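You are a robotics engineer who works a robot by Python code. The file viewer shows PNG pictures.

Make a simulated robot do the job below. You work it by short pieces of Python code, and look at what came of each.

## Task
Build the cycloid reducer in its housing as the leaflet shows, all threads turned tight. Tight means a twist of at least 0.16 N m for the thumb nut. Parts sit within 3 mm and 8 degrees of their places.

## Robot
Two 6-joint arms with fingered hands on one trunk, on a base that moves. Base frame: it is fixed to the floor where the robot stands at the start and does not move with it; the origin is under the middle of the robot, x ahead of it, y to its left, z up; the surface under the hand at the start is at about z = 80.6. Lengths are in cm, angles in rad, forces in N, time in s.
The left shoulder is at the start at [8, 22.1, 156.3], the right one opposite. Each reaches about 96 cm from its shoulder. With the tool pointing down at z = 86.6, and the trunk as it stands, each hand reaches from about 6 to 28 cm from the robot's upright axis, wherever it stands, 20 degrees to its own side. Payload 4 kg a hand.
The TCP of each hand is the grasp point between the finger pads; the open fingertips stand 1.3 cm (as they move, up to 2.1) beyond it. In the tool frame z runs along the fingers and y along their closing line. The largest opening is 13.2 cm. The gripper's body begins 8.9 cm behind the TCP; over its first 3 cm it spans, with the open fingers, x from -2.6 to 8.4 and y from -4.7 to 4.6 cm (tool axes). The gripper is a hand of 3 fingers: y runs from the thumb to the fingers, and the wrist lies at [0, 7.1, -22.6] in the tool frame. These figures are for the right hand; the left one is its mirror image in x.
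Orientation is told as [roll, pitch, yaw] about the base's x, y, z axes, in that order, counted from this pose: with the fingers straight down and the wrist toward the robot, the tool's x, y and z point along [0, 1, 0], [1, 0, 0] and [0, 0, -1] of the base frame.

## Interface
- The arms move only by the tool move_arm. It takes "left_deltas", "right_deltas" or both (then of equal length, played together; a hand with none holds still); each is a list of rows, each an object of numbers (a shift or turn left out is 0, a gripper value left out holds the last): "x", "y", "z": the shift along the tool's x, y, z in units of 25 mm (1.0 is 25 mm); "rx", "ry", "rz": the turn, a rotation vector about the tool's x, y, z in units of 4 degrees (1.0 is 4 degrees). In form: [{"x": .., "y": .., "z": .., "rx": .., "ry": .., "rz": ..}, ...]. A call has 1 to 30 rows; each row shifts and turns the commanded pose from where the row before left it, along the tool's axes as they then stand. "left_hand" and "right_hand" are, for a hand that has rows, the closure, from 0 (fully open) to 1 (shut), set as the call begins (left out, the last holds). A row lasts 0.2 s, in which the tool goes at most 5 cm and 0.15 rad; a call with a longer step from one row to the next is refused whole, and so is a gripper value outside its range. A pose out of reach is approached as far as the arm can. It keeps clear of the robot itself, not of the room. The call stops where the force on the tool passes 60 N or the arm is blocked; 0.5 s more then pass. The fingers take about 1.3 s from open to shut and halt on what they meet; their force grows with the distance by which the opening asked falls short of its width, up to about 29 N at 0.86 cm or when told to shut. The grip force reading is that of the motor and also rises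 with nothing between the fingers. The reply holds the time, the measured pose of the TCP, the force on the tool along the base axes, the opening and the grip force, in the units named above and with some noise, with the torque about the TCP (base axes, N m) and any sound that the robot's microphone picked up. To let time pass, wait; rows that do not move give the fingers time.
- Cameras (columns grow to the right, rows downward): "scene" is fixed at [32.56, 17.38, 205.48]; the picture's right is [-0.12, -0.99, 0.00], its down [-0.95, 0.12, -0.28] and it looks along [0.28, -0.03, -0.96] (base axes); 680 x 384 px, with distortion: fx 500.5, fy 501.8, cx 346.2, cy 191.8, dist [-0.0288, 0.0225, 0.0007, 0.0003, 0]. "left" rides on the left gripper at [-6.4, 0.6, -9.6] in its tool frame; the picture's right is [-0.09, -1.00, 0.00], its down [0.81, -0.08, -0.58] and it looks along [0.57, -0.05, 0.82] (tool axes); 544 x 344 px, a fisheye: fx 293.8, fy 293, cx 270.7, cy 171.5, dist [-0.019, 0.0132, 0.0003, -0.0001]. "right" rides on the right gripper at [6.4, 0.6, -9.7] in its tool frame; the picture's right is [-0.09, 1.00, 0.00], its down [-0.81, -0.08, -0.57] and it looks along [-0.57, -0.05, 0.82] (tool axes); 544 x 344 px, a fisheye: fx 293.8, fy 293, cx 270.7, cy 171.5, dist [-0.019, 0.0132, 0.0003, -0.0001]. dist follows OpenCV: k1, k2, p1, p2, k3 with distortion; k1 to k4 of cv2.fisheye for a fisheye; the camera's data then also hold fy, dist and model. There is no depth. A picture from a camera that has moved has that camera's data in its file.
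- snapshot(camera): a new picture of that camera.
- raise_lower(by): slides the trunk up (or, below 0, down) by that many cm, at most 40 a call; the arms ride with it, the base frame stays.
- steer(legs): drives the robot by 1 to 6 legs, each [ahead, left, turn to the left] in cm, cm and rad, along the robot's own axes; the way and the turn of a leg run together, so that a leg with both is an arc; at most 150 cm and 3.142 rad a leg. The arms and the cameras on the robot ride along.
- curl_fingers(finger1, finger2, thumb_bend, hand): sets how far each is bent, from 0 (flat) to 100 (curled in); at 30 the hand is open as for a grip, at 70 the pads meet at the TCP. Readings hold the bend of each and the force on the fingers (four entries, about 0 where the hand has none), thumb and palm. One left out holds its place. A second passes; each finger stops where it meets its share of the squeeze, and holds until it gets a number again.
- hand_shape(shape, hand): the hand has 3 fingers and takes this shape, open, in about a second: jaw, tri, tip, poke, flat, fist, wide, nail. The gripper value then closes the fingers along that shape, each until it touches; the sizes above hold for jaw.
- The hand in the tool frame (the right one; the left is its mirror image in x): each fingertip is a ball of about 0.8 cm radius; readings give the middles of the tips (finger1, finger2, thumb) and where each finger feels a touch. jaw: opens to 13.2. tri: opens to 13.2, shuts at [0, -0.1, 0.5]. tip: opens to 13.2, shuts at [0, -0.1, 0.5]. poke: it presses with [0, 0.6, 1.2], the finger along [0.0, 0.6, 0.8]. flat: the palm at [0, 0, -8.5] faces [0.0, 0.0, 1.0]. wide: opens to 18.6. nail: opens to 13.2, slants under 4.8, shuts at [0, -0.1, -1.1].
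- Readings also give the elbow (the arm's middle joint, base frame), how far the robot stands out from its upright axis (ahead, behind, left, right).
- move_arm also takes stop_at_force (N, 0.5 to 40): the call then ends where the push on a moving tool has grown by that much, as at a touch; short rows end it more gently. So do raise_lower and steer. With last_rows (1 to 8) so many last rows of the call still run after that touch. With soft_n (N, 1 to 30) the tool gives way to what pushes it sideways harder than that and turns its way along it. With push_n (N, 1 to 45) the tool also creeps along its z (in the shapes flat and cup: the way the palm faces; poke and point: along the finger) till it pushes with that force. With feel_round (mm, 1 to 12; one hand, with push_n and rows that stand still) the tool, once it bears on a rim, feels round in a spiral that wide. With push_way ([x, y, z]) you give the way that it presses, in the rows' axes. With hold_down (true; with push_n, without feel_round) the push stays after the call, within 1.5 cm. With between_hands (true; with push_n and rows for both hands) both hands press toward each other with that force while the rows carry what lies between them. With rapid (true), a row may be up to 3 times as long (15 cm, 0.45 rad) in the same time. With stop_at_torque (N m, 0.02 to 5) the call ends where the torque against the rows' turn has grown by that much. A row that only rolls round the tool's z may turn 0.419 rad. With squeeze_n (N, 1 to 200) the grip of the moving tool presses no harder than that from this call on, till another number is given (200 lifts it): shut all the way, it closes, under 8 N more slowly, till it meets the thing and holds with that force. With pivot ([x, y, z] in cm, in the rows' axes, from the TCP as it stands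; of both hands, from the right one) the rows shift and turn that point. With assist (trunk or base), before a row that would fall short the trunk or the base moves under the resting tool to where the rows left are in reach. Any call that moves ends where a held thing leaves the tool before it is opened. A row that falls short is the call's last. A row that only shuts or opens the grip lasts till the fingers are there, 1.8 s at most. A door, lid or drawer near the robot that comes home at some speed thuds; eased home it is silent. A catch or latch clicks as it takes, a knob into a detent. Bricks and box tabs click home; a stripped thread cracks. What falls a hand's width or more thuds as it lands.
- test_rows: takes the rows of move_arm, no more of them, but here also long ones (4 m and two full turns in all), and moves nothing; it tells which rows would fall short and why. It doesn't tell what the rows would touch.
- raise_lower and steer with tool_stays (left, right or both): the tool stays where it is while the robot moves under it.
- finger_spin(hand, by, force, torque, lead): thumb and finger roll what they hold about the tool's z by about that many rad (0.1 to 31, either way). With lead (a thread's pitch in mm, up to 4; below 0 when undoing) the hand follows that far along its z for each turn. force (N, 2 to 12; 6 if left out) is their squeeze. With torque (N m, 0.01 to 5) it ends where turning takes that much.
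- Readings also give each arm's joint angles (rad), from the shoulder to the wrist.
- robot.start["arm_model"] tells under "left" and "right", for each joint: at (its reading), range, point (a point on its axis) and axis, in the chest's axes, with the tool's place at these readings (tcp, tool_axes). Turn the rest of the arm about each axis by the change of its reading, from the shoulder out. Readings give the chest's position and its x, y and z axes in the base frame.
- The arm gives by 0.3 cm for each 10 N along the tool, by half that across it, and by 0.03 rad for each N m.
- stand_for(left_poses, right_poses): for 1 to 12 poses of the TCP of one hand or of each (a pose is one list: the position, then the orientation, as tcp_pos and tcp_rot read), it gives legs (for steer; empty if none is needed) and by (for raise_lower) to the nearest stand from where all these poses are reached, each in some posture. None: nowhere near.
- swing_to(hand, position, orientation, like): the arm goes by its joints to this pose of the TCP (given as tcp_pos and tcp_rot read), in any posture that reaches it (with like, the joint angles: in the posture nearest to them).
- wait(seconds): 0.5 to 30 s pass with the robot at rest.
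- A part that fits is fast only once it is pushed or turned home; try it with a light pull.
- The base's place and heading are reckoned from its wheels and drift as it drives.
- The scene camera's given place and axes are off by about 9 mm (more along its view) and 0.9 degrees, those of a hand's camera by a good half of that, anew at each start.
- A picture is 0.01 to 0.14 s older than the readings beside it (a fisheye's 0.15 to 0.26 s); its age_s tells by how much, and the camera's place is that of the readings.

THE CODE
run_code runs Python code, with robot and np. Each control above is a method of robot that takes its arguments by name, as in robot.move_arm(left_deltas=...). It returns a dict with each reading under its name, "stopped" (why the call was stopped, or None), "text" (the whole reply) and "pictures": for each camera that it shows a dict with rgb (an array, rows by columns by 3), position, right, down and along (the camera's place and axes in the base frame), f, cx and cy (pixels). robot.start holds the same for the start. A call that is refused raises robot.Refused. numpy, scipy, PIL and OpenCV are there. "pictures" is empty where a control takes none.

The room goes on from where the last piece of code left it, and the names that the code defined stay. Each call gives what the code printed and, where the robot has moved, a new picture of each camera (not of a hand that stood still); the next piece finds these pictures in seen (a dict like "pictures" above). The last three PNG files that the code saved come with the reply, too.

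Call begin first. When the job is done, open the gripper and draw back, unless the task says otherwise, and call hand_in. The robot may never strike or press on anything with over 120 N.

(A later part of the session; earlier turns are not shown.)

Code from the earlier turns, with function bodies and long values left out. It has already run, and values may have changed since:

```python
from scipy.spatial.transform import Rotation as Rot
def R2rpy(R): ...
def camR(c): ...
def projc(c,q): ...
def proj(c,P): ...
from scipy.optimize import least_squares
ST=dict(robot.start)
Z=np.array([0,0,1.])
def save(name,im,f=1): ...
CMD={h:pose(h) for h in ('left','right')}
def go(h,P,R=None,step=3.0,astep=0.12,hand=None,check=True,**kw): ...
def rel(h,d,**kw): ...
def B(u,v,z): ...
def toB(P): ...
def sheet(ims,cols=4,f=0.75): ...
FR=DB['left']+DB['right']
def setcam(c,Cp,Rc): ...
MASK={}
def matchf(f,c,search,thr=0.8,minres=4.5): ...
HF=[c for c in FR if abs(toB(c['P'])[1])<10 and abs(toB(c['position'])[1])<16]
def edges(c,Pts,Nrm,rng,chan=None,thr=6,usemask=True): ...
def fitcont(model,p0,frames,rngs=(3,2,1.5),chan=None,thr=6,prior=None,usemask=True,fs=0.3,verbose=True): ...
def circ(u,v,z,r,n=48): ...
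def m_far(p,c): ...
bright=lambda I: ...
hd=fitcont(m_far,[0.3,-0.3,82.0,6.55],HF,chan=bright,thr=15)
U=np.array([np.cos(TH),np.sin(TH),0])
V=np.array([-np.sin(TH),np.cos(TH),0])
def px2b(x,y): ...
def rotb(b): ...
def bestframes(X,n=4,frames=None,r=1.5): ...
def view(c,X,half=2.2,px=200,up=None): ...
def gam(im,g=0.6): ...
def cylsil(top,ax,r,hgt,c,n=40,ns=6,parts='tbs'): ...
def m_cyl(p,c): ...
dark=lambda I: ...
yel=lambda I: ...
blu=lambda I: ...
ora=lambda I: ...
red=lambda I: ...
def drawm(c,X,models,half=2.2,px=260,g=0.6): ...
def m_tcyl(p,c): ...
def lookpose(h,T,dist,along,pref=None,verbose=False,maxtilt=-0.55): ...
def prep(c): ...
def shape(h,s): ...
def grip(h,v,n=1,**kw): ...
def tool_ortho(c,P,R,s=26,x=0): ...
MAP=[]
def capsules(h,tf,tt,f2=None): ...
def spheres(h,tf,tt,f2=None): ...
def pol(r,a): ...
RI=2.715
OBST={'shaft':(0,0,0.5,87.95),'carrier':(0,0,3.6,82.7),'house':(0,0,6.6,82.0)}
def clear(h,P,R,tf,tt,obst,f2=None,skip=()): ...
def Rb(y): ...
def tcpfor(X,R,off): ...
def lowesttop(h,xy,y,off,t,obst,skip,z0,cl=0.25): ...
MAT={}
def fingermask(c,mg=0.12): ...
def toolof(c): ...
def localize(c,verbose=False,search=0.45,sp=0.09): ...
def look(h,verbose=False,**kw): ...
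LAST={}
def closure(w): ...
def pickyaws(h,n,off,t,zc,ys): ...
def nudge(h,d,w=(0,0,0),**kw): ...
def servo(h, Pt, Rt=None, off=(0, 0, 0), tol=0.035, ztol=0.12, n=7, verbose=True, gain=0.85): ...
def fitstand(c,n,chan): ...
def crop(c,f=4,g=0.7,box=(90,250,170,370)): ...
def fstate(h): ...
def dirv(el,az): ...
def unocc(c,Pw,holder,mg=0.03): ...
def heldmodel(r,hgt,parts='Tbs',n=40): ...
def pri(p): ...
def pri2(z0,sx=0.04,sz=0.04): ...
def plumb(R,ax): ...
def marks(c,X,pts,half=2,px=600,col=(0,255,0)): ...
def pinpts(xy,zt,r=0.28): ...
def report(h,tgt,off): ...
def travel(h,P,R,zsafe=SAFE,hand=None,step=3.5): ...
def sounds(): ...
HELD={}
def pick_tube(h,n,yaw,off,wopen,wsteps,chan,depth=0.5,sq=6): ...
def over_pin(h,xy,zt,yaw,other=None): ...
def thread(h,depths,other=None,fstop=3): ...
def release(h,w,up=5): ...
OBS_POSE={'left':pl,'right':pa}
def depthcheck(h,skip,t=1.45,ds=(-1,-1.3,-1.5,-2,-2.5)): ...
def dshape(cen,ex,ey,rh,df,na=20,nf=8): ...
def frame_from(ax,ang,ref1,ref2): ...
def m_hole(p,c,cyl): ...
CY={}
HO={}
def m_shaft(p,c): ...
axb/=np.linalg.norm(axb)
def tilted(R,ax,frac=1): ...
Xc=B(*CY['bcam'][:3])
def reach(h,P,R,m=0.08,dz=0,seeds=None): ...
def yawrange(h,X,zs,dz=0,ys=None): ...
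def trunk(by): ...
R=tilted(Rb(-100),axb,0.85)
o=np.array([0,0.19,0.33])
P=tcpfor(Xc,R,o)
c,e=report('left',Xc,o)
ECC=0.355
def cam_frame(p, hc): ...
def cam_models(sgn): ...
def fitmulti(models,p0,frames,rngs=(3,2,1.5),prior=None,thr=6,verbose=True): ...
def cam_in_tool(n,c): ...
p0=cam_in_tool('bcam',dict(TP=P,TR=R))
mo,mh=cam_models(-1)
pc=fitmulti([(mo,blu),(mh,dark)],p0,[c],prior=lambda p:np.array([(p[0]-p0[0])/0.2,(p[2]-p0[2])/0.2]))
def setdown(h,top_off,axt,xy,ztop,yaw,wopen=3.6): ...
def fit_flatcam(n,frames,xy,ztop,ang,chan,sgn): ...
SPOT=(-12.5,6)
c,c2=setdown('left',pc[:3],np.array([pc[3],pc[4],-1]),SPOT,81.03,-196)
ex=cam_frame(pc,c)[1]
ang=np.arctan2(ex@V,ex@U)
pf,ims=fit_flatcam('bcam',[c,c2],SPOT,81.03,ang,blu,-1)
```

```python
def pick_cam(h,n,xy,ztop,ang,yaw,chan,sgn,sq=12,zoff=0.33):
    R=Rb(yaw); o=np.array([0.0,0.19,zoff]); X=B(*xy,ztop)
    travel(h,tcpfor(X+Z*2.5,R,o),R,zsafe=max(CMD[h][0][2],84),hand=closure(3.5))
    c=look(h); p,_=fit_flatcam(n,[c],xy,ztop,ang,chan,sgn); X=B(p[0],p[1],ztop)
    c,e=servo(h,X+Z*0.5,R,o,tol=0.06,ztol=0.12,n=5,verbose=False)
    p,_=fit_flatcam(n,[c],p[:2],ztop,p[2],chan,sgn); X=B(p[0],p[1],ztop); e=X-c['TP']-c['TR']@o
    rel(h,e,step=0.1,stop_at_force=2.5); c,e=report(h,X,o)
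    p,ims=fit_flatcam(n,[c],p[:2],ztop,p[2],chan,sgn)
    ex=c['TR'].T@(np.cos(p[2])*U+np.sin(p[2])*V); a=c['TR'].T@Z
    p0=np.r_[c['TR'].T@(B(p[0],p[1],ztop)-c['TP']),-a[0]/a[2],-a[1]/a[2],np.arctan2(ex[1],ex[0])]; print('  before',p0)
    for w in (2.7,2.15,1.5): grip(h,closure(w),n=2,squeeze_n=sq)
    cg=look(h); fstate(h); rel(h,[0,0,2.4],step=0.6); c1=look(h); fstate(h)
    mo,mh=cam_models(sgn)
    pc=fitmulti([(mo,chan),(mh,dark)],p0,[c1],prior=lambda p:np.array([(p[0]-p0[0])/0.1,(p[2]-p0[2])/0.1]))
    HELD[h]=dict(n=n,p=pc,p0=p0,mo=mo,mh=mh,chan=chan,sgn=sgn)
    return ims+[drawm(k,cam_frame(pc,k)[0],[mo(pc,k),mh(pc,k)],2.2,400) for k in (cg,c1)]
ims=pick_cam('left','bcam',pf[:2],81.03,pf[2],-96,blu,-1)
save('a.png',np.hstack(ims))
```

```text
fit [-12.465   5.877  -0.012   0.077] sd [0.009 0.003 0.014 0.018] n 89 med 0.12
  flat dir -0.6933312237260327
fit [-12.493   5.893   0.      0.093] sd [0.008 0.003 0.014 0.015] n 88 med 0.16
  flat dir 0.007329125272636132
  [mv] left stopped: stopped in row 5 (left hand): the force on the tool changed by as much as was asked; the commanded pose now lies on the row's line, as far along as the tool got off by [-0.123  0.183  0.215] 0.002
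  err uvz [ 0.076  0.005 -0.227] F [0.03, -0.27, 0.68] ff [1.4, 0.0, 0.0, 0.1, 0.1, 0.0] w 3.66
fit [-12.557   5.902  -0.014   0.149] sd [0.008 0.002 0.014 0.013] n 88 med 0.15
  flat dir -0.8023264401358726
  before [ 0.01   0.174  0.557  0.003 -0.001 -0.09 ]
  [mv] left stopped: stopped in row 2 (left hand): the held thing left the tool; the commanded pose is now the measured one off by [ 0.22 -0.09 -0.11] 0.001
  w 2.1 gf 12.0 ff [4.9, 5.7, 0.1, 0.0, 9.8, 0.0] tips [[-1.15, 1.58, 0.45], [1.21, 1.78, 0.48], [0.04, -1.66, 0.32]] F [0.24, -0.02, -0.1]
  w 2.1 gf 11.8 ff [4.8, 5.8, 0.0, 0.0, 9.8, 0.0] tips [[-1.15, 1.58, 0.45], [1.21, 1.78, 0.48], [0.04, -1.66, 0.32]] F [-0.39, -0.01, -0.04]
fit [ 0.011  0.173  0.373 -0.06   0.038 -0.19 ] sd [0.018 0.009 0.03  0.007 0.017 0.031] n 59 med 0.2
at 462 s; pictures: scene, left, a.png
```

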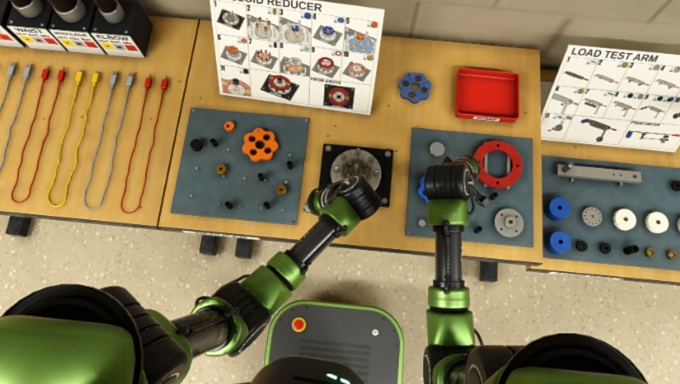

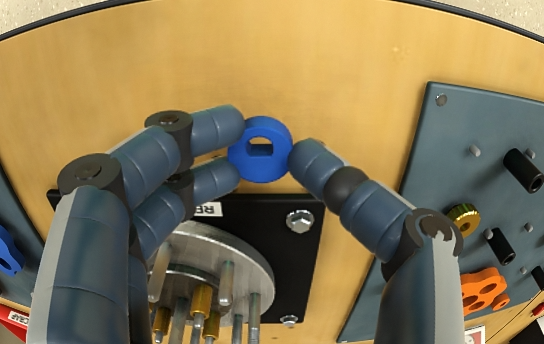

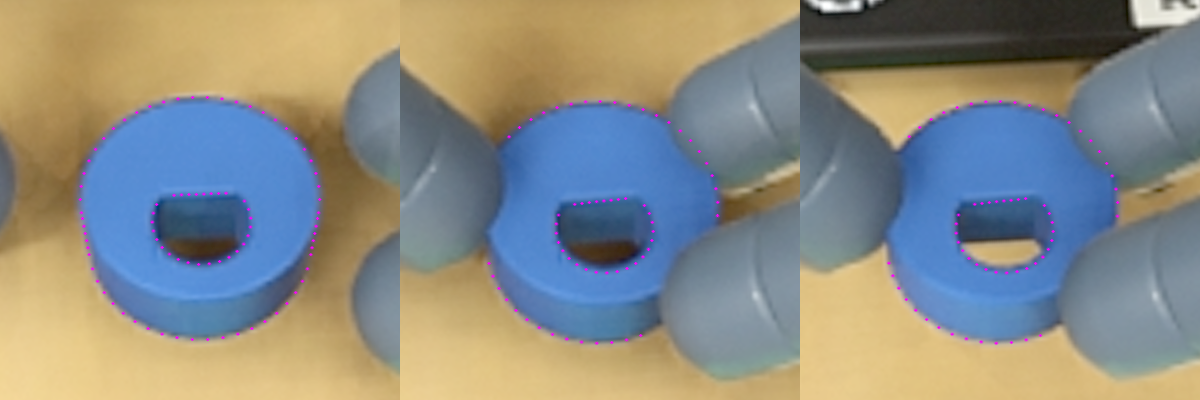

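```python
def cam_models2(sgn,th=1.02):
    mo,mh=cam_models(sgn)
    def inside(Q,cen,ex,ey,mg): 
        d=Q-cen; x=d@ex;y=d@ey; return (np.hypot(x,y)<0.535-mg)&(x<0.338-mg)
    def aperture(p,c):
        hc=c.get('holder',c); top,ex,ey,ax=cam_frame(p,hc); ct=top+sgn*ECC*ex; cb=ct-ax*th
        Pt,N,T=dshape(ct,ex,ey,0.535,0.338,24,10); Pb=Pt-ax*th; C=c['position']
        def to(Pp,cen): d=Pp-C; return C+d*(((cen-C)@ax)/(d@ax))[:,None]
        sel=np.r_[inside(to(Pt,cb),cb,ex,ey,0.08),inside(to(Pb,ct),ct,ex,ey,0.08)]; P=np.vstack([Pt,Pb])
        return P,np.vstack([N,N]),np.vstack([T,T]),sel&unocc(c,P,hc,0.08)
    def farlip(p,c):
        P,N,T,sel=mh(p,c); d=P-c['position']; d/=np.linalg.norm(d,axis=1)[:,None]
        return P,N,T,sel&((d*N).sum(1)>0.1)
    return mo,aperture,farlip
def fit_heldcam(h,frames,others=(),pr=0.15):
    Hd=HELD[h]; mo,ma,mf=cam_models2(Hd['sgn']); ch=Hd['chan']; p0=Hd['p']
    own=lambda m:(lambda p,c:(lambda r:r[:3]+(r[3]&('holder' not in c),))(m(p,c)))
    p=fitmulti([(mo,ch),(own(ma),lambda I:-ch(I)),(own(mf),dark)],p0,list(frames)+list(others),rngs=(2.5,1.5,1.5),prior=lambda p:np.array([(p[0]-p0[0])/pr,(p[2]-p0[2])/pr]))
    return p,[drawm(k,cam_frame(p,k.get('holder',k))[0],[mo(p,k)]+([] if 'holder' in k else [ma(p,k),mf(p,k)]),2.0,400) for k in list(frames)+list(others)]
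def cam_target(h,p):
    # tool orientation that puts the cam level with its flat toward -V; hole bottom in the tool frame
    ex,ey,ax=frame_from(np.array([p[3],p[4],-1.0]),p[5],np.array([1.,0,0]),np.array([0,1.,0]))
    Rt=np.array([-V,np.cross(Z,-V),Z]).T@np.array([ex,ey,ax])
    return Rt,p[:3]+HELD[h]['sgn']*ECC*ex-ax*1.02
fr=[LAST['left']]
Rt,hb=cam_target('left',HELD['left']['p']); XS=B(0,0,88.0); print(np.degrees(R2rpy(Rt)),hb)
go('left',CMD['left'][0]*[1,1,0]+Z*91.5,step=2); fr.append(look('left'))
go('left',tcpfor(XS+Z*2,Rt,hb),Rt,step=2.5); fr.append(look('left'))
grip('right',0)
pa=lookpose('right',B(0,0,88.5),25,dirv(14,80),verbose=True,maxtilt=-0.3); go('right',*pa); OBS_POSE['right']=pa
cr=look('right',True); fr.append(look('left',True)); cr['holder']=fr[-1]
p1,_=fit_heldcam('left',fr); p2,ims=fit_heldcam('left',fr,[cr])
save('a.png',sheet(ims,3,1))
```

```text
[ -3.436  -2.183 157.15 ] [-0.276  0.2    1.414]
285 [ -2.221 -11.828  91.03 ] [-0.718 -0.191  2.767] [ 0.137  0.01   0.     1.536  0.625 -0.987 -2.986]
  loc n 3 d [-0.05  -0.044  0.087] w(mrad) [-0.   0.4 -0.3] sd [0.033 0.033 0.031] med px 0.09
  loc n 4 d [-0.067 -0.031  0.036] w(mrad) [-1.1 -1.7  0.8] sd [0.026 0.026 0.02 ] med px 0.09
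fit [ 0.086  0.167  0.4    0.004  0.039 -0.169] sd [0.008 0.004 0.013 0.003 0.007 0.009] n 244 med 0.2
fit [ 0.06   0.169  0.358  0.002  0.033 -0.163] sd [0.004 0.004 0.007 0.003 0.007 0.009] n 285 med 0.25
at 472 s; pictures: scene, right, left, a.png
```

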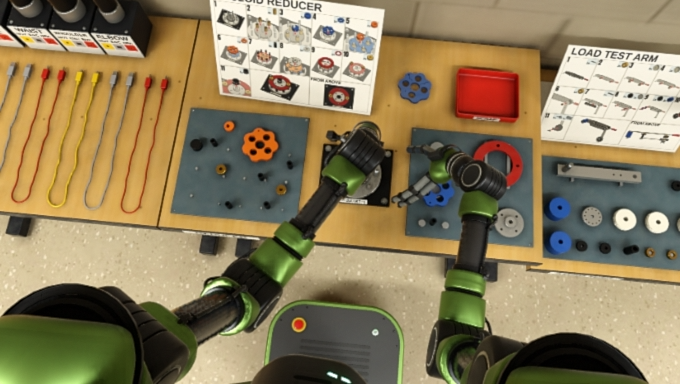

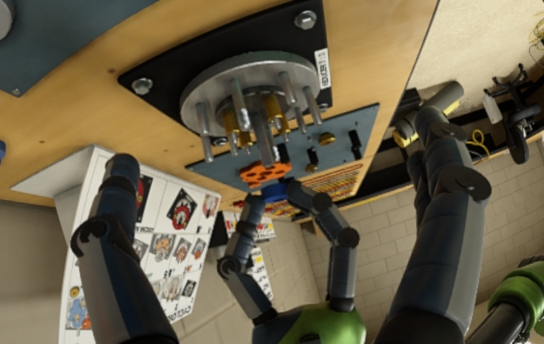

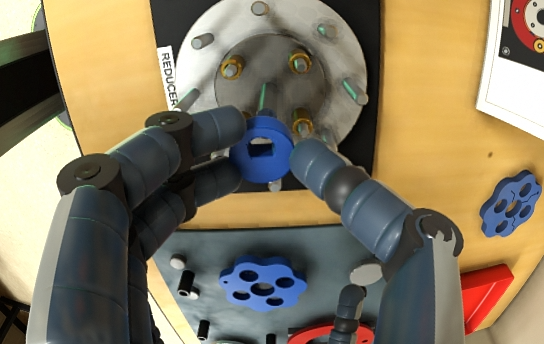

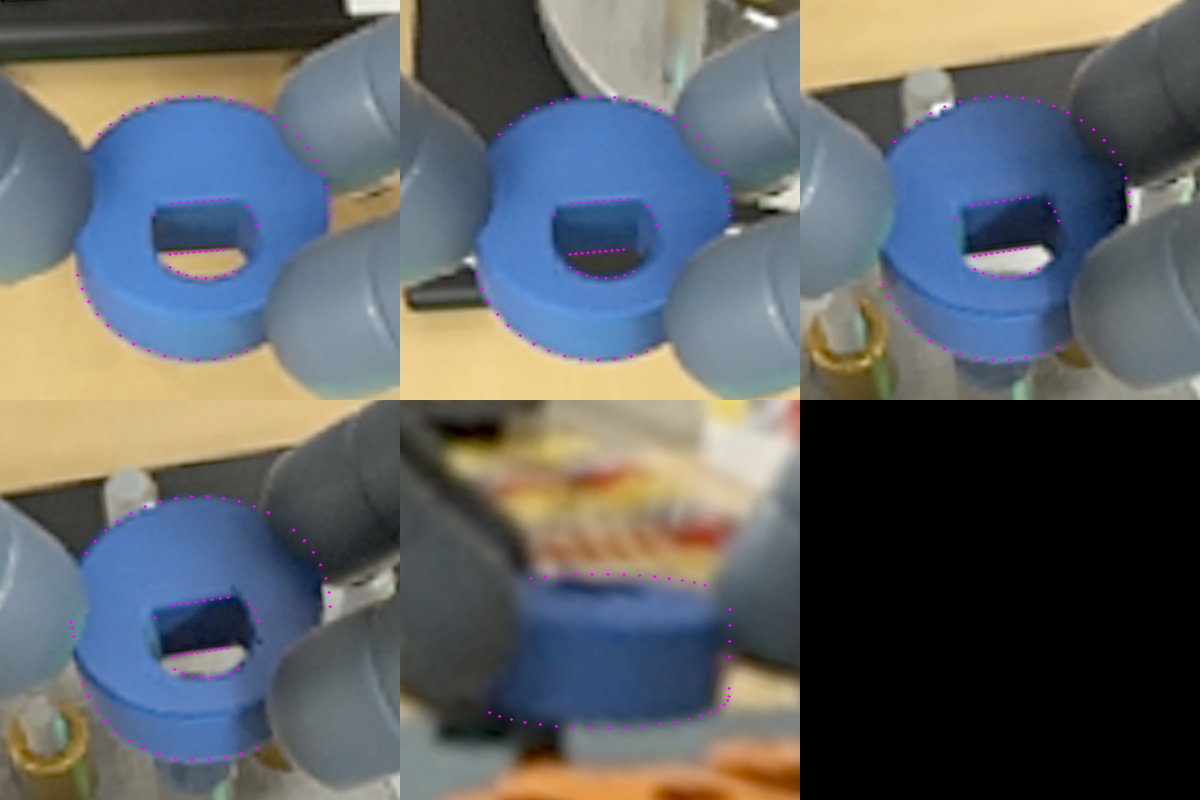

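```python
def rect(uc,vc,z,hu,hv,ang,n=12,mg=0.6):
    e1=np.cos(ang)*U+np.sin(ang)*V; e2=np.cross(Z,e1); C=B(uc,vc,z); P=[];N=[];T=[]
    for nn,tt,hn,ht in ((e1,e2,hu,hv),(-e1,e2,hu,hv),(e2,e1,hv,hu),(-e2,e1,hv,hu)):
        k=max(2,int(n*ht/max(hu,hv))); s=np.linspace(-ht+mg,ht-mg,k); P.append(C+nn*hn+np.outer(s,tt)); N.append(np.tile(nn,(k,1))); T.append(np.tile(tt,(k,1)))
    return np.vstack(P),np.vstack(N),np.vstack(T)
def notbehind(c,P,r=6.75,z=82.0):
    d=P-c['position']; ok=np.ones(len(P),bool)
    for zz_ in (z,z-0.6,z+1.5):
        q=toB(c['position']+d*((zz_-c['position'][2])/d[:,2])[:,None]); ok&=np.hypot(q[:,0],q[:,1])>(r if zz_<=z else r-0.6)
    return ok
def m_plate(p,c):
    P,N,T=rect(*p,n=22); d=P-c['position']; dn=(d*N).sum(1)
    lab_=(np.abs(toB(P)[:,1])<4)&(toB(P)[:,0]<0)
    return P,N,T,(dn>0.8)&notbehind(c,P)&~lab_
def m_label(p,c):
    P,N,T=rect(*p,n=12,mg=0.3); return P,N,T,notbehind(c,P)&(N@U>-0.5)
for c in FR: c['h']=c['h']
HF2=HF+[c for c in FR if c not in HF and abs(toB(c['position'])[1])<22] if False else HF
pp=fitcont(m_plate,[0,0,80.8,7.8,9.3,0],HF,rngs=(4,2,1.5),chan=dark,thr=15)
pl_=fitcont(m_label,[-7.25,0,80.88,0.55,3.5,0],HF,rngs=(4,2,1.5),chan=bright,thr=25,prior=lambda p:np.array([(p[3]-0.55)*20]))
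EDGEM=[(m_far,[0,0,hd[2],hd[3]],bright,20),(m_plate,pp,dark,15),(m_label,pl_,bright,25)]
def localize(c,verbose=False,search=0.45,sp=0.09):
    P0=c['position'].copy(); Rc0=camR(c); obs=[]
    for f in MAP:
        m=matchf(f,c,search,0.85,minres=6)
        if m is not None: obs.append((f['X'],m[0]))
    X=np.array([o[0] for o in obs]).reshape(-1,3); uv=np.array([o[1] for o in obs]).reshape(-1,2)
    p=np.zeros(6); near=np.hypot(*toB(P0)[:2])<30; ne=0
    for rng,css in ((3.5,(8,4,2)),(1.5,(2,1.5,1.5))):
        EP=np.zeros((0,3));EE=np.zeros((0,2));EN=np.zeros((0,2))
        if near:
            for m,pm,ch,th in EDGEM:
                Pts,N,T,sel=m(pm,c); Ee,n,ok=edges(c,Pts,(N,T),rng,ch,th); ok&=sel
                EP=np.vstack([EP,Pts[ok]]);EE=np.vstack([EE,Ee[ok]]);EN=np.vstack([EN,n[ok]])
        def f(p):
            Rc=Rc0@Rot.from_rotvec(p[3:]*0.01).as_matrix(); Pc=P0+p[:3]
            return np.r_[(projc(c,(X-Pc)@Rc)-uv).ravel()/0.25,((projc(c,(EP-Pc)@Rc)-EE)*EN).sum(1)/0.45]
        for cs in css:
            r=f(p); J=np.array([(f(p+1e-4*np.eye(6)[k])-r)/1e-4 for k in range(6)]).T.reshape(-1,6)
            w=1/(1+(r/cs)**2); Wp=np.diag([1/sp**2]*3+[1/0.13**2]*3)
            Hh=J.T@(w[:,None]*J)+Wp; p=p-np.linalg.solve(Hh,J.T@(w*r)+Wp@p)
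        setcam(c,P0+p[:3],Rc0@Rot.from_rotvec(p[3:]*0.01).as_matrix())
    c['nloc']=(len(obs),len(EP)); c['sd']=np.sqrt(np.diag(np.linalg.inv(Hh))); c['TP'],c['TR']=toolof(c)
    if verbose: print('  loc n',c['nloc'],'d',p[:3],'w(mrad)',(p[3:]*10).round(1),'sd',c['sd'][:3],'med',np.median(np.abs(r)).round(2) if len(r) else None)
    return c
HELD['left']['p']=p2; Rt,hb=cam_target('left',p2); print(np.degrees(R2rpy(Rt)),hb)
ims=[]
for d in (V*-2.2+Z*0.8,V*2.6+Z*0.8):
    go('left',tcpfor(XS+d,Rt,hb),Rt,step=1); c=look('left',True); cr=look('right',True)
    print(fitcont(lambda p,c:m_shaft([p[0],p[1],88.0,-np.pi/2,0.5,0.3],c),[0,0],[c],chan=None,thr=3,usemask=False))
    ims+=[drawm(k,XS,[m_shaft([0,0,88.0,-np.pi/2,0.5,0.3],k)],1.5,400) for k in (c,cr)]
save('a.png',np.hstack(ims))
```

```text
Traceback (most recent call last):
  File "code61", line 20, in <module>
    pp=fitcont(m_plate,[0,0,80.8,7.8,9.3,0],HF,rngs=(4,2,1.5),chan=dark,thr=15)
  File "code26", line 54, in fitcont
    s=least_squares(f,p,loss='cauchy',f_scale=fs*max(1,rng/2),diff_step=None,x_scale=0.1); p=s.x
  File "code26", line 51, in f
    r=[((proj(c,model(p,c)[0][ok])-E[ok])*n[ok]).sum(1) for c,E,n,ok in M if ok.any()]
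                ~~~~~~~~~~~~~^^^^
IndexError: boolean index did not match indexed array along axis 0; size of axis is 60 but size of corresponding boolean axis is 80
at 472 s; pictures: none, as the robot has not moved
```

```python
def rect(uc,vc,z,hu,hv,ang,n=(20,18),mg=0.6):
    e1=np.cos(ang)*U+np.sin(ang)*V; e2=np.cross(Z,e1); C=B(uc,vc,z); P=[];N=[];T=[]
    for nn,tt,hn,ht,k in ((e1,e2,hu,hv,n[0]),(-e1,e2,hu,hv,n[0]),(e2,e1,hv,hu,n[1]),(-e2,e1,hv,hu,n[1])):
        s=np.linspace(-ht+mg,ht-mg,k); P.append(C+nn*hn+np.outer(s,tt)); N.append(np.tile(nn,(k,1))); T.append(np.tile(tt,(k,1)))
    return np.vstack(P),np.vstack(N),np.vstack(T)
def m_plate(p,c):
    P,N,T=rect(*p); d=P-c['position']; dn=(d*N).sum(1)
    lab_=(np.abs(toB(P)[:,1])<4)&(toB(P)[:,0]<0)
    return P,N,T,(dn>0.8)&notbehind(c,P)&~lab_
def m_label(p,c):
    P,N,T=rect(*p,n=(12,2),mg=0.3); return P,N,T,notbehind(c,P)&(N@U>-0.5)
pp=fitcont(m_plate,[0,0,80.8,7.8,9.3,0],HF,rngs=(4,2,1.5),chan=dark,thr=15)
pl_=fitcont(m_label,[-7.25,0,80.88,0.55,3.5,0],HF,rngs=(4,2,1.5),chan=bright,thr=25,prior=lambda p:np.array([(p[3]-0.55)*20]))
EDGEM=[(m_far,[0,0,hd[2],hd[3]],bright,20),(m_plate,pp,dark,15),(m_label,pl_,bright,25)]
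def localize(c,verbose=False,search=0.45,sp=0.09):
    P0=c['position'].copy(); Rc0=camR(c); obs=[]
    for f in MAP:
        m=matchf(f,c,search,0.85,minres=6)
        if m is not None: obs.append((f['X'],m[0]))
    X=np.array([o[0] for o in obs]).reshape(-1,3); uv=np.array([o[1] for o in obs]).reshape(-1,2)
    p=np.zeros(6); near=np.hypot(*toB(P0)[:2])<30; ne=0
    for rng,css in ((3.5,(8,4,2)),(1.5,(2,1.5,1.5))):
        EP=np.zeros((0,3));EE=np.zeros((0,2));EN=np.zeros((0,2))
        if near:
            for m,pm,ch,th in EDGEM:
                Pts,N,T,sel=m(pm,c); Ee,n,ok=edges(c,Pts,(N,T),rng,ch,th); ok&=sel
                EP=np.vstack([EP,Pts[ok]]);EE=np.vstack([EE,Ee[ok]]);EN=np.vstack([EN,n[ok]])
        def f(p):
            Rc=Rc0@Rot.from_rotvec(p[3:]*0.01).as_matrix(); Pc=P0+p[:3]
            return np.r_[(projc(c,(X-Pc)@Rc)-uv).ravel()/0.25,((projc(c,(EP-Pc)@Rc)-EE)*EN).sum(1)/0.45]
        for cs in css:
            r=f(p); J=np.array([(f(p+1e-4*np.eye(6)[k])-r)/1e-4 for k in range(6)]).T.reshape(-1,6)
            w=1/(1+(r/cs)**2); Wp=np.diag([1/sp**2]*3+[1/0.13**2]*3)
            Hh=J.T@(w[:,None]*J)+Wp; p=p-np.linalg.solve(Hh,J.T@(w*r)+Wp@p)
        setcam(c,P0+p[:3],Rc0@Rot.from_rotvec(p[3:]*0.01).as_matrix())
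    c['nloc']=(len(obs),len(EP)); c['sd']=np.sqrt(np.diag(np.linalg.inv(Hh))); c['TP'],c['TR']=toolof(c)
    if verbose: print('  loc n',c['nloc'],'d',p[:3],'w(mrad)',(p[3:]*10).round(1),'sd',c['sd'][:3],'med',np.median(np.abs(r)).round(2) if len(r) else None)
    return c
HELD['left']['p']=p2; Rt,hb=cam_target('left',p2); print(np.degrees(R2rpy(Rt)),hb)
ims=[]
for d in (V*-2.4+Z*1.2,V*2.2+Z*1.2):
    go('left',tcpfor(XS+d,Rt,hb),Rt,step=1); c=look('left',True); cr=look('right',True)
    print(fitcont(lambda p,c:m_shaft([p[0],p[1],88.0,-np.pi/2,0.5,0.3],c),[0,0],[c],chan=None,thr=3,usemask=False))
    ims+=[drawm(k,XS,[m_shaft([0,0,88.0,-np.pi/2,0.5,0.3],k)],1.5,400) for k in (c,cr)]
save('a.png',np.hstack(ims))
```

```text
fit [-0.013 -0.008 80.679  7.949  9.445 -0.002] n 772 med 0.14
fit [-7.285  0.007 80.879  0.55   3.533 -0.001] n 232 med 0.12
[  0.111  -1.897 158.62 ] [-0.292  0.192  1.379]
  loc n (11, 40) d [-0.088 -0.076 -0.017] w(mrad) [-2.  -0.5 -0.5] sd [0.023 0.02  0.016] med 0.43
  loc n (3, 51) d [-0.027 -0.032  0.05 ] w(mrad) [0.2 1.1 0.3] sd [0.028 0.029 0.027] med 0.42
fit [ 0.003 -0.002] n 15 med 0.17
[ 0.003 -0.002]
  loc n (6, 55) d [-0.096 -0.077 -0.01 ] w(mrad) [-1.7 -0.5 -0.6] sd [0.022 0.023 0.013] med 0.34
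  loc n (3, 50) d [-0.028 -0.019  0.052] w(mrad) [0.3 1.2 0.2] sd [0.028 0.028 0.027] med 0.4
fit [-0.142 -0.043] n 6 med 0.6
[-0.142 -0.043]
at 477 s; pictures: scene, left, a.png
```

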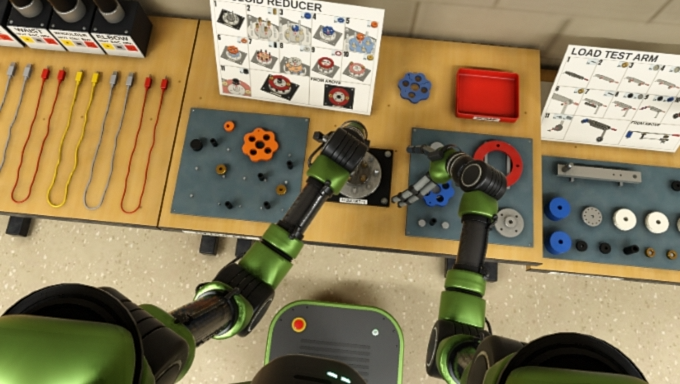

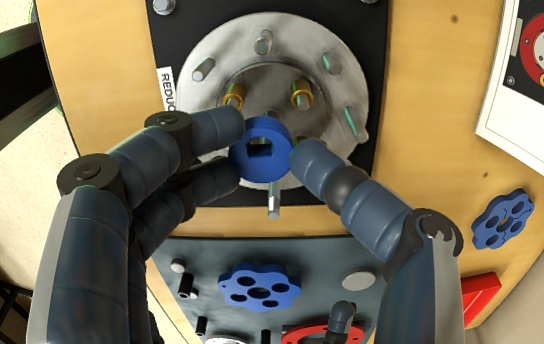

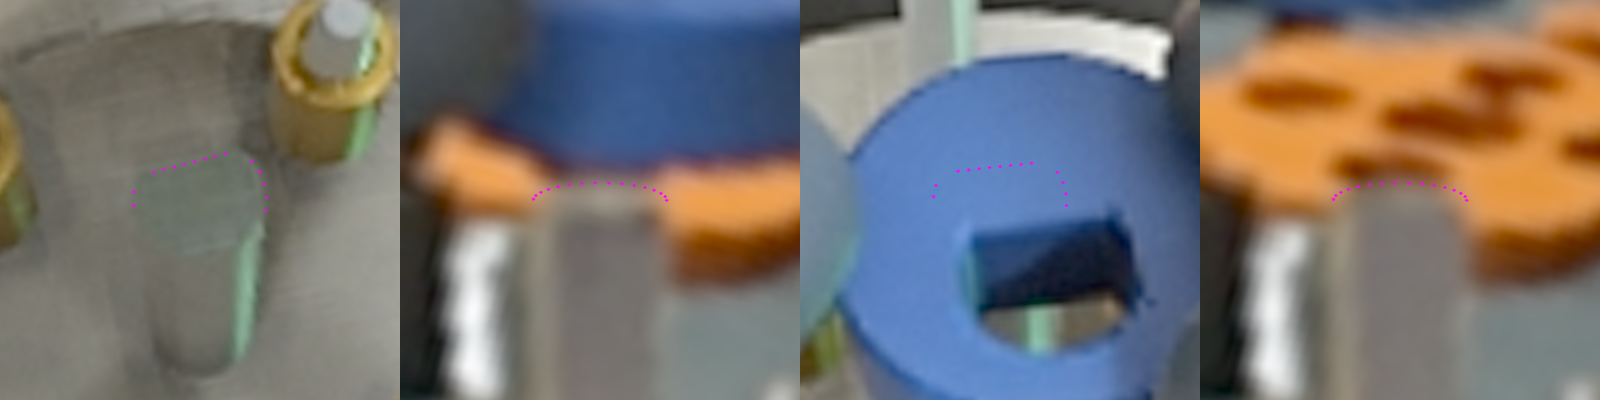

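```python
go('left',tcpfor(XS+Z*0.8,Rt,hb),Rt,step=1)
c,e=servo('left',XS+Z*0.2,Rt,hb,tol=0.022,ztol=0.08,n=12,gain=0.7)
cr=look('right'); cr['holder']=c
p3,ims=fit_heldcam('left',[c],[cr]); print(cam_target('left',p3)[1],hb)
ex=cam_frame(p3,c)[1]; print('flat dir',np.degrees(np.arctan2(ex@V,ex@U)),'axis',cam_frame(p3,c)[3])
r=rel('left',[0,0,e[2]-0.35],step=0.06,stop_at_force=2.5); c,e=report('left',XS,hb); cr=look('right')
ims+=[gam(view(k,XS+Z*0.5,2,400)[0]) for k in (c,cr)]
save('a.png',np.hstack(ims))
```

```text
servo 0 err uvz [ 0.092  0.105 -0.578] w [-0.001  0.001  0.   ] n (2, 47)
  servo 1 err uvz [ 0.02  -0.032 -0.09 ] w [-0.001 -0.     0.   ] n (2, 48)
  servo 2 err uvz [ 0.017  0.027 -0.015] w [-0.001 -0.     0.   ] n (2, 49)
  servo 3 err uvz [-0.042 -0.037  0.017] w [-0.001 -0.     0.   ] n (2, 48)
  servo 4 err uvz [-0.043 -0.035  0.022] w [-0.001 -0.     0.   ] n (2, 48)
  servo 5 err uvz [-0.044 -0.032  0.019] w [-0.001 -0.     0.   ] n (2, 47)
  servo 6 err uvz [0.072 0.034 0.   ] w [-0.001 -0.     0.   ] n (2, 47)
  servo 7 err uvz [-0.026 -0.004 -0.027] w [-0.001 -0.     0.   ] n (2, 49)
  servo 8 err uvz [-0.023 -0.01  -0.019] w [-0.001 -0.     0.   ] n (2, 48)
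  servo 9 err uvz [-0.023 -0.008 -0.018] w [-0.001 -0.     0.   ] n (2, 49)
  servo 10 err uvz [-0.023 -0.007 -0.024] w [-0.001 -0.     0.   ] n (2, 48)
  servo 11 err uvz [ 0.087  0.065 -0.038] w [-0.001 -0.     0.   ] n (2, 48)
fit [ 0.044  0.104  0.354  0.02  -0.023 -0.188] sd [0.004 0.005 0.006 0.005 0.008 0.019] n 103 med 0.21
[-0.324  0.194  1.365] [-0.292  0.192  1.379]
flat dir -88.61746786761775 axis [ 0.046 -0.038  0.998]
  err uvz [0.062 0.035 0.239] F [0.7, -0.84, 0.23] ff [3.1, 3.8, 0.1, 0.1, 6.7, 0.1] w 2.06
at 492 s; pictures: scene, left, a.png
```

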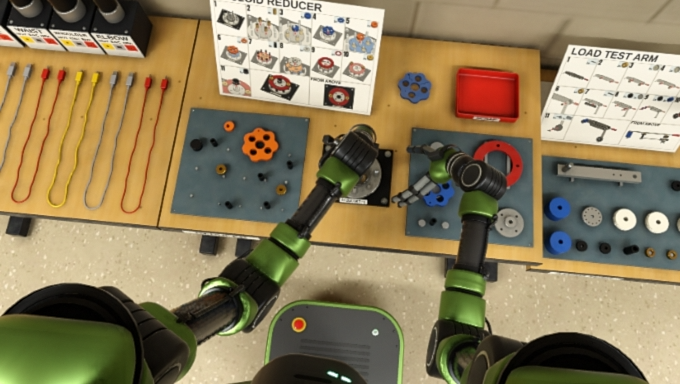

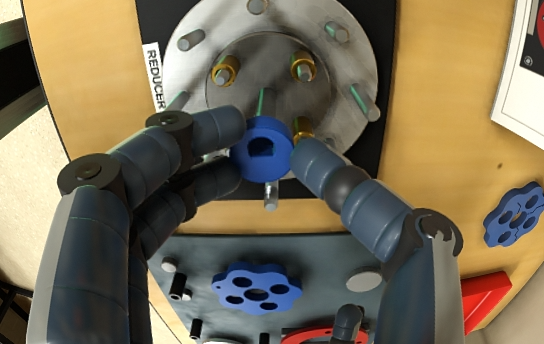

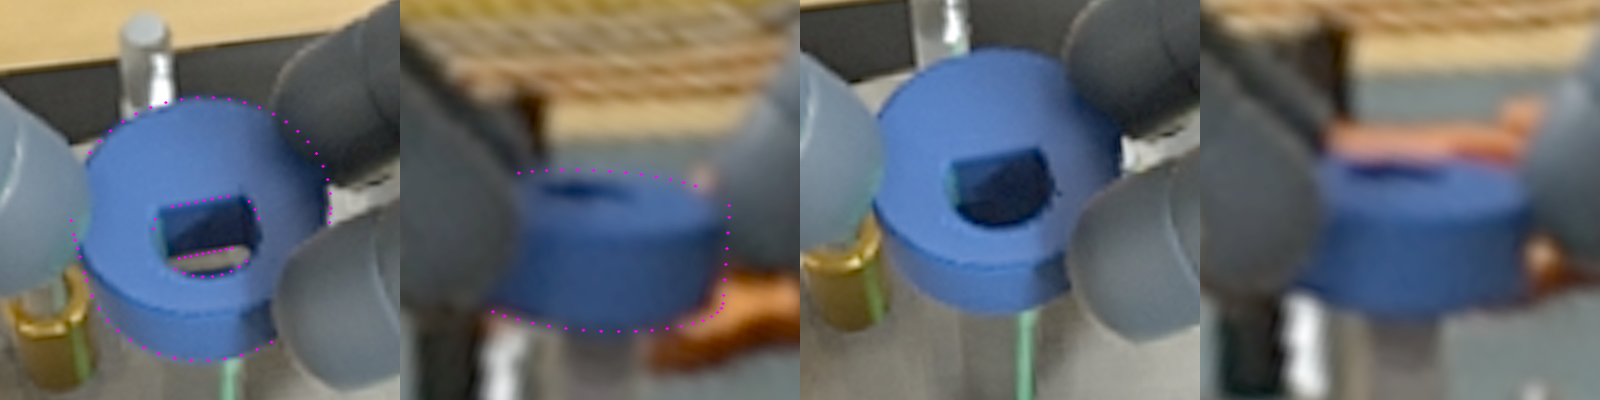

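```python
print([(d,clear('left',tcpfor(XS-Z*d,Rt,hb),Rt,2.1,2.2,OBST,skip=('shaft',))) for d in (1.5,2,2.2,2.4,2.6,3)])
ims=[]
for d in (0.8,1.4,2.1):
    lat=np.r_[e[:2],0]*0.5
    r=rel('left',lat+[0,0,e[2]-d],step=0.1,stop_at_force=4); c,e=report('left',XS,hb); cr=look('right')
    ims.append(np.vstack([gam(view(k,XS-Z*(d-1),2,400)[0]) for k in (c,cr)]))
    if r['stopped']: break
save('a.png',np.hstack(ims))
```

```text
[(1.5, (0.87, 'i135')), (2, (0.41, 'i135')), (2.2, (0.25, 'i135')), (2.4, (0.12, 'i135')), (2.6, (0.01, 'i135')), (3, (-0.27, 'i135'))]
  err uvz [-0.016  0.047  0.704] F [0.16, 0.22, -0.43] ff [3.3, 4.8, 0.1, 0.0, 6.7, 0.0] w 2.05
  err uvz [0.043 0.034 1.45 ] F [0.13, -0.12, -0.04] ff [3.3, 4.7, 0.0, 0.0, 7.1, 0.0] w 2.05
  err uvz [0.048 0.037 1.968] F [0.56, -0.42, -0.47] ff [3.4, 4.2, 0.1, 0.0, 6.5, 0.1] w 2.1
at 500 s; pictures: scene, left, a.png
```

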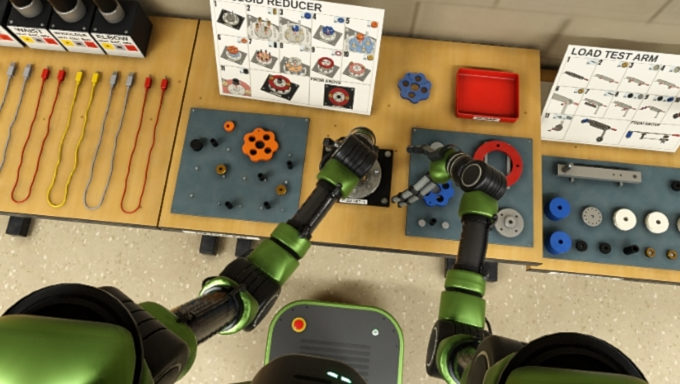

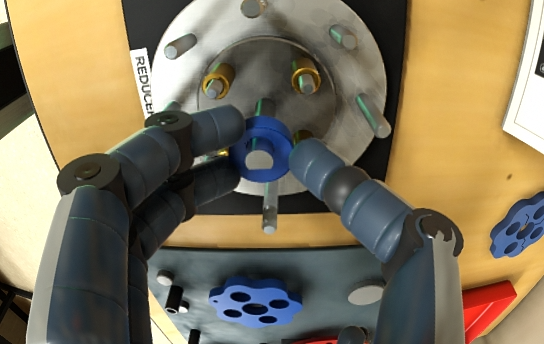

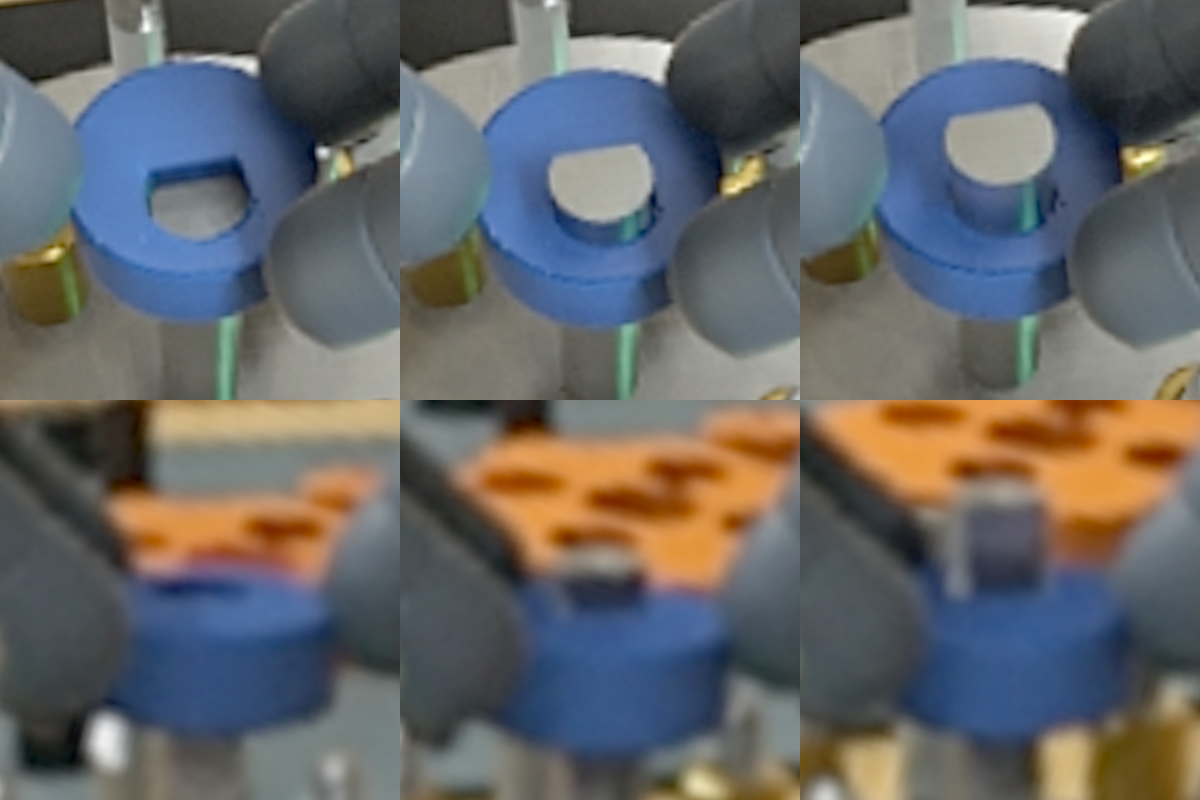

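```python
grip('left',closure(3.2),n=2); sounds(); c=look('left'); rel('left',[0,0,4],step=0.6); c2=look('left'); cr=look('right')
def m_camH(p,c): return cylsil(B(p[0],p[1],p[2]),Z,1.3,0.975,c,n=48)
p=fitcont(m_camH,[0,-0.35,83.7],[c,c2],chan=blu)
save('a.png',np.hstack([drawm(k,B(0,0,84),[m_camH(p,k)],3.5,500) for k in (c,c2,cr)]))
```

```text
fit [-0.037 -0.347 83.889] n 97 med 0.15
at 505 s; pictures: scene, left, a.png
```

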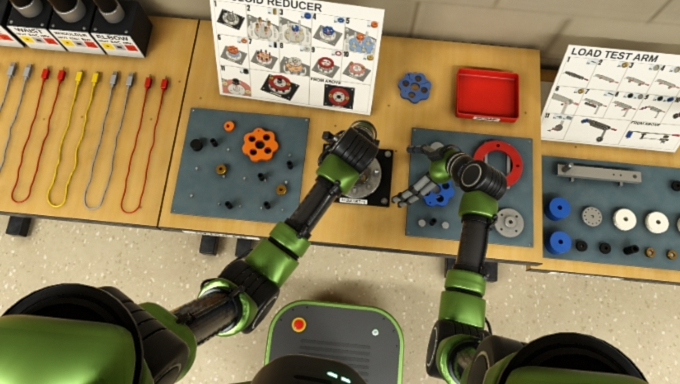

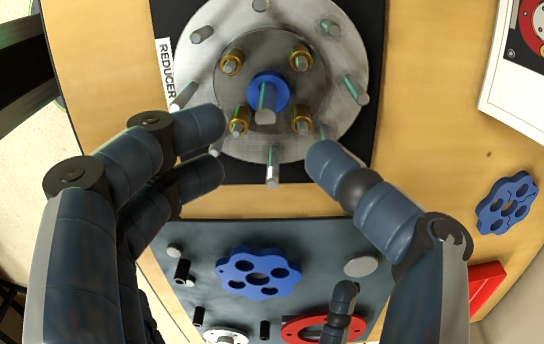

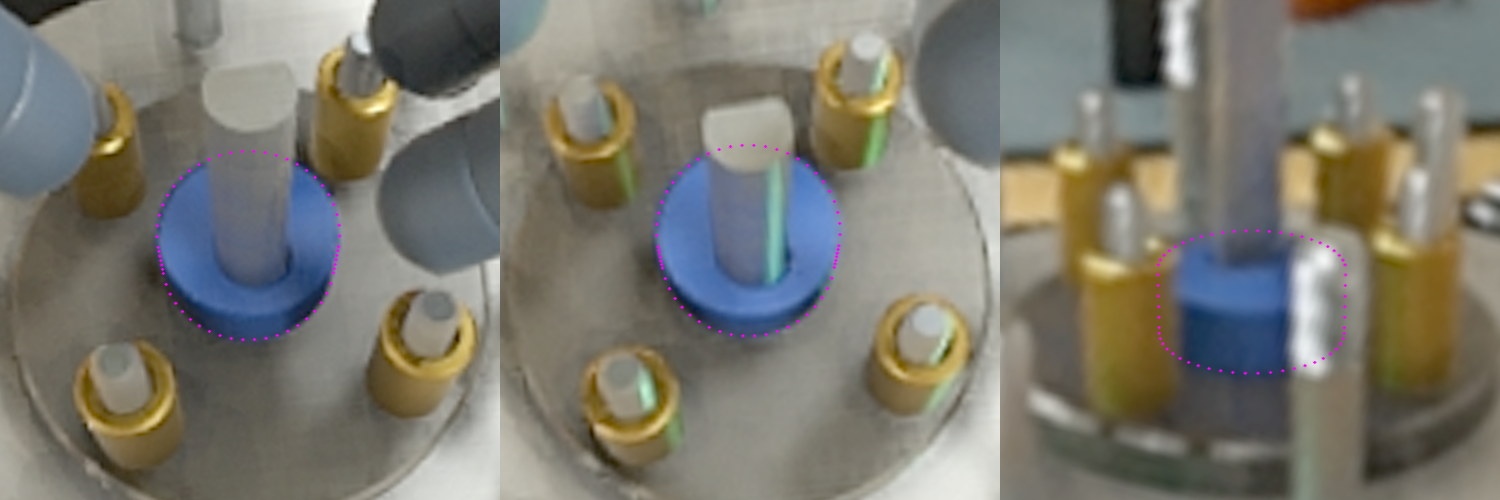

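```python
OBST['carrier']=(0,0,3.6,82.8); OBST['bcam']=(0,-0.35,1.3,83.87)
for a in range(45,360,90): OBST[f'b{a}']=(*pol(RI,a),0.6,85.0)
def profile(t,Rp=5.2,e=0.35,rr=0.78):
    # disc frame: +x points to the marked lobe
    x=Rp*np.cos(t)+e*np.cos(8*t); y=Rp*np.sin(t)+e*np.sin(8*t)
    dx=-Rp*np.sin(t)-8*e*np.sin(8*t); dy=Rp*np.cos(t)+8*e*np.cos(8*t); s=np.hypot(dx,dy)
    T=np.c_[dx,dy]/s[:,None]; N=np.c_[T[:,1],-T[:,0]]
    return np.c_[x,y]-rr*N,N,T
tt=np.linspace(0,2*np.pi,140,endpoint=False)
def disc_parts(top,ex,ey,ax,c,rr,rh,rc,th,RH=2.715,occ=None):
    E=np.array([ex,ey]); p,N,T=profile(tt,rr=rr); P=top+p@E; N=N@E; T=T@E; d=P-c['position']; d/=np.linalg.norm(d,axis=1)[:,None]; dn=(d*N).sum(1)
    lobe=np.linalg.norm(p,axis=1)>4.3
    outer=(np.vstack([P,P-ax*th]),np.vstack([N,N]),np.vstack([T,T]),np.r_[dn>0.05,(dn<-0.1)&lobe])
    a=np.arange(20)*2*np.pi/20; n=np.c_[np.cos(a),np.sin(a)]; Ps=[];Ns=[];sel=[];Pb=[];selb=[]
    for cen,r in [(pol(RH,k),rh) for k in (45,135,225,315)]+[(np.zeros(2),rc)]:
        C=top+cen@E; Nn=n@E; Pp=C+r*Nn; dd=Pp-c['position']; s=th/np.abs(dd@ax)
        Ps.append(Pp);Ns.append(Nn); sel.append(np.linalg.norm(Pp+dd*s[:,None]-(C-ax*th),axis=1)<r-0.1)
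        Q=Pp-ax*th; dd=Q-c['position']; s=th/np.abs(dd@ax); Pb.append(Q); selb.append(np.linalg.norm(Q-dd*s[:,None]-C,axis=1)<r-0.1)
    Ph=np.vstack(Ps);Nh=np.vstack(Ns);Th=np.cross(ax,Nh)
    near=(Ph,Nh,Th,np.concatenate(sel)); bot=(np.vstack(Pb),Nh,Th,np.concatenate(selb))
    dd=Ph-c['position']; far=(Ph,Nh,Th,(dd*Nh).sum(1)/np.linalg.norm(dd,axis=1)>0.1)
    return outer,near,far,bot
def wdisc(k):
    def m(p,c):
        ex,ey,ax=frame_from(Z+p[4]*U+p[5]*V,p[3],U,V); r=disc_parts(B(*p[:3]),ex,ey,ax,c,*p[6:10])[k]
        uv=np.clip(np.round(proj(c,r[0])).astype(int),0,[543,343]); return r[:3]+(r[3]&(c.get('mask',MASK[c['h']])[uv[:,1],uv[:,0]]>0),)
    return m
DS={};ims=[]
for n,p0,ch in (('bdisc',[-1.7,-21.0,82.62,np.radians(160),0,0,0.78,1.0,1.35,1.0],blu),('odisc',[5.75,25.7,82.0,np.radians(14),0.01,-0.085,0.78,1.0,1.35,1.0],ora)):
    fs=bestframes(B(*p0[:3]),6,r=3)
    DS[n]=fitmulti([(wdisc(0),ch),(wdisc(1),lambda I:-ch(I)),(wdisc(2),dark)],p0,fs,rngs=(6,4,2,1.5)); print(np.degrees(DS[n][3]))
    ims+=[drawm(c,B(*DS[n][:3]),[wdisc(k)(DS[n],c) for k in range(3)],5.5,520) for c in fs[:3]]
save('a.png',sheet(ims,3,1))
```

```text
fit [ -2.502 -20.992  82.581   2.792   0.008   0.003   0.79    0.959   1.304   1.031] sd [0.002 0.002 0.004 0.001 0.001 0.001 0.002 0.002 0.004 0.01 ] n 1077 med 0.19
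159.95588996505498
fit [ 5.474 26.166 82.059  0.237  0.047 -0.082  0.777  0.972  1.303  1.023] sd [0.002 0.002 0.004 0.001 0.001 0.001 0.002 0.002 0.004 0.008] n 1102 med 0.16
13.557780620246701
at 505 s; pictures: a.png
```

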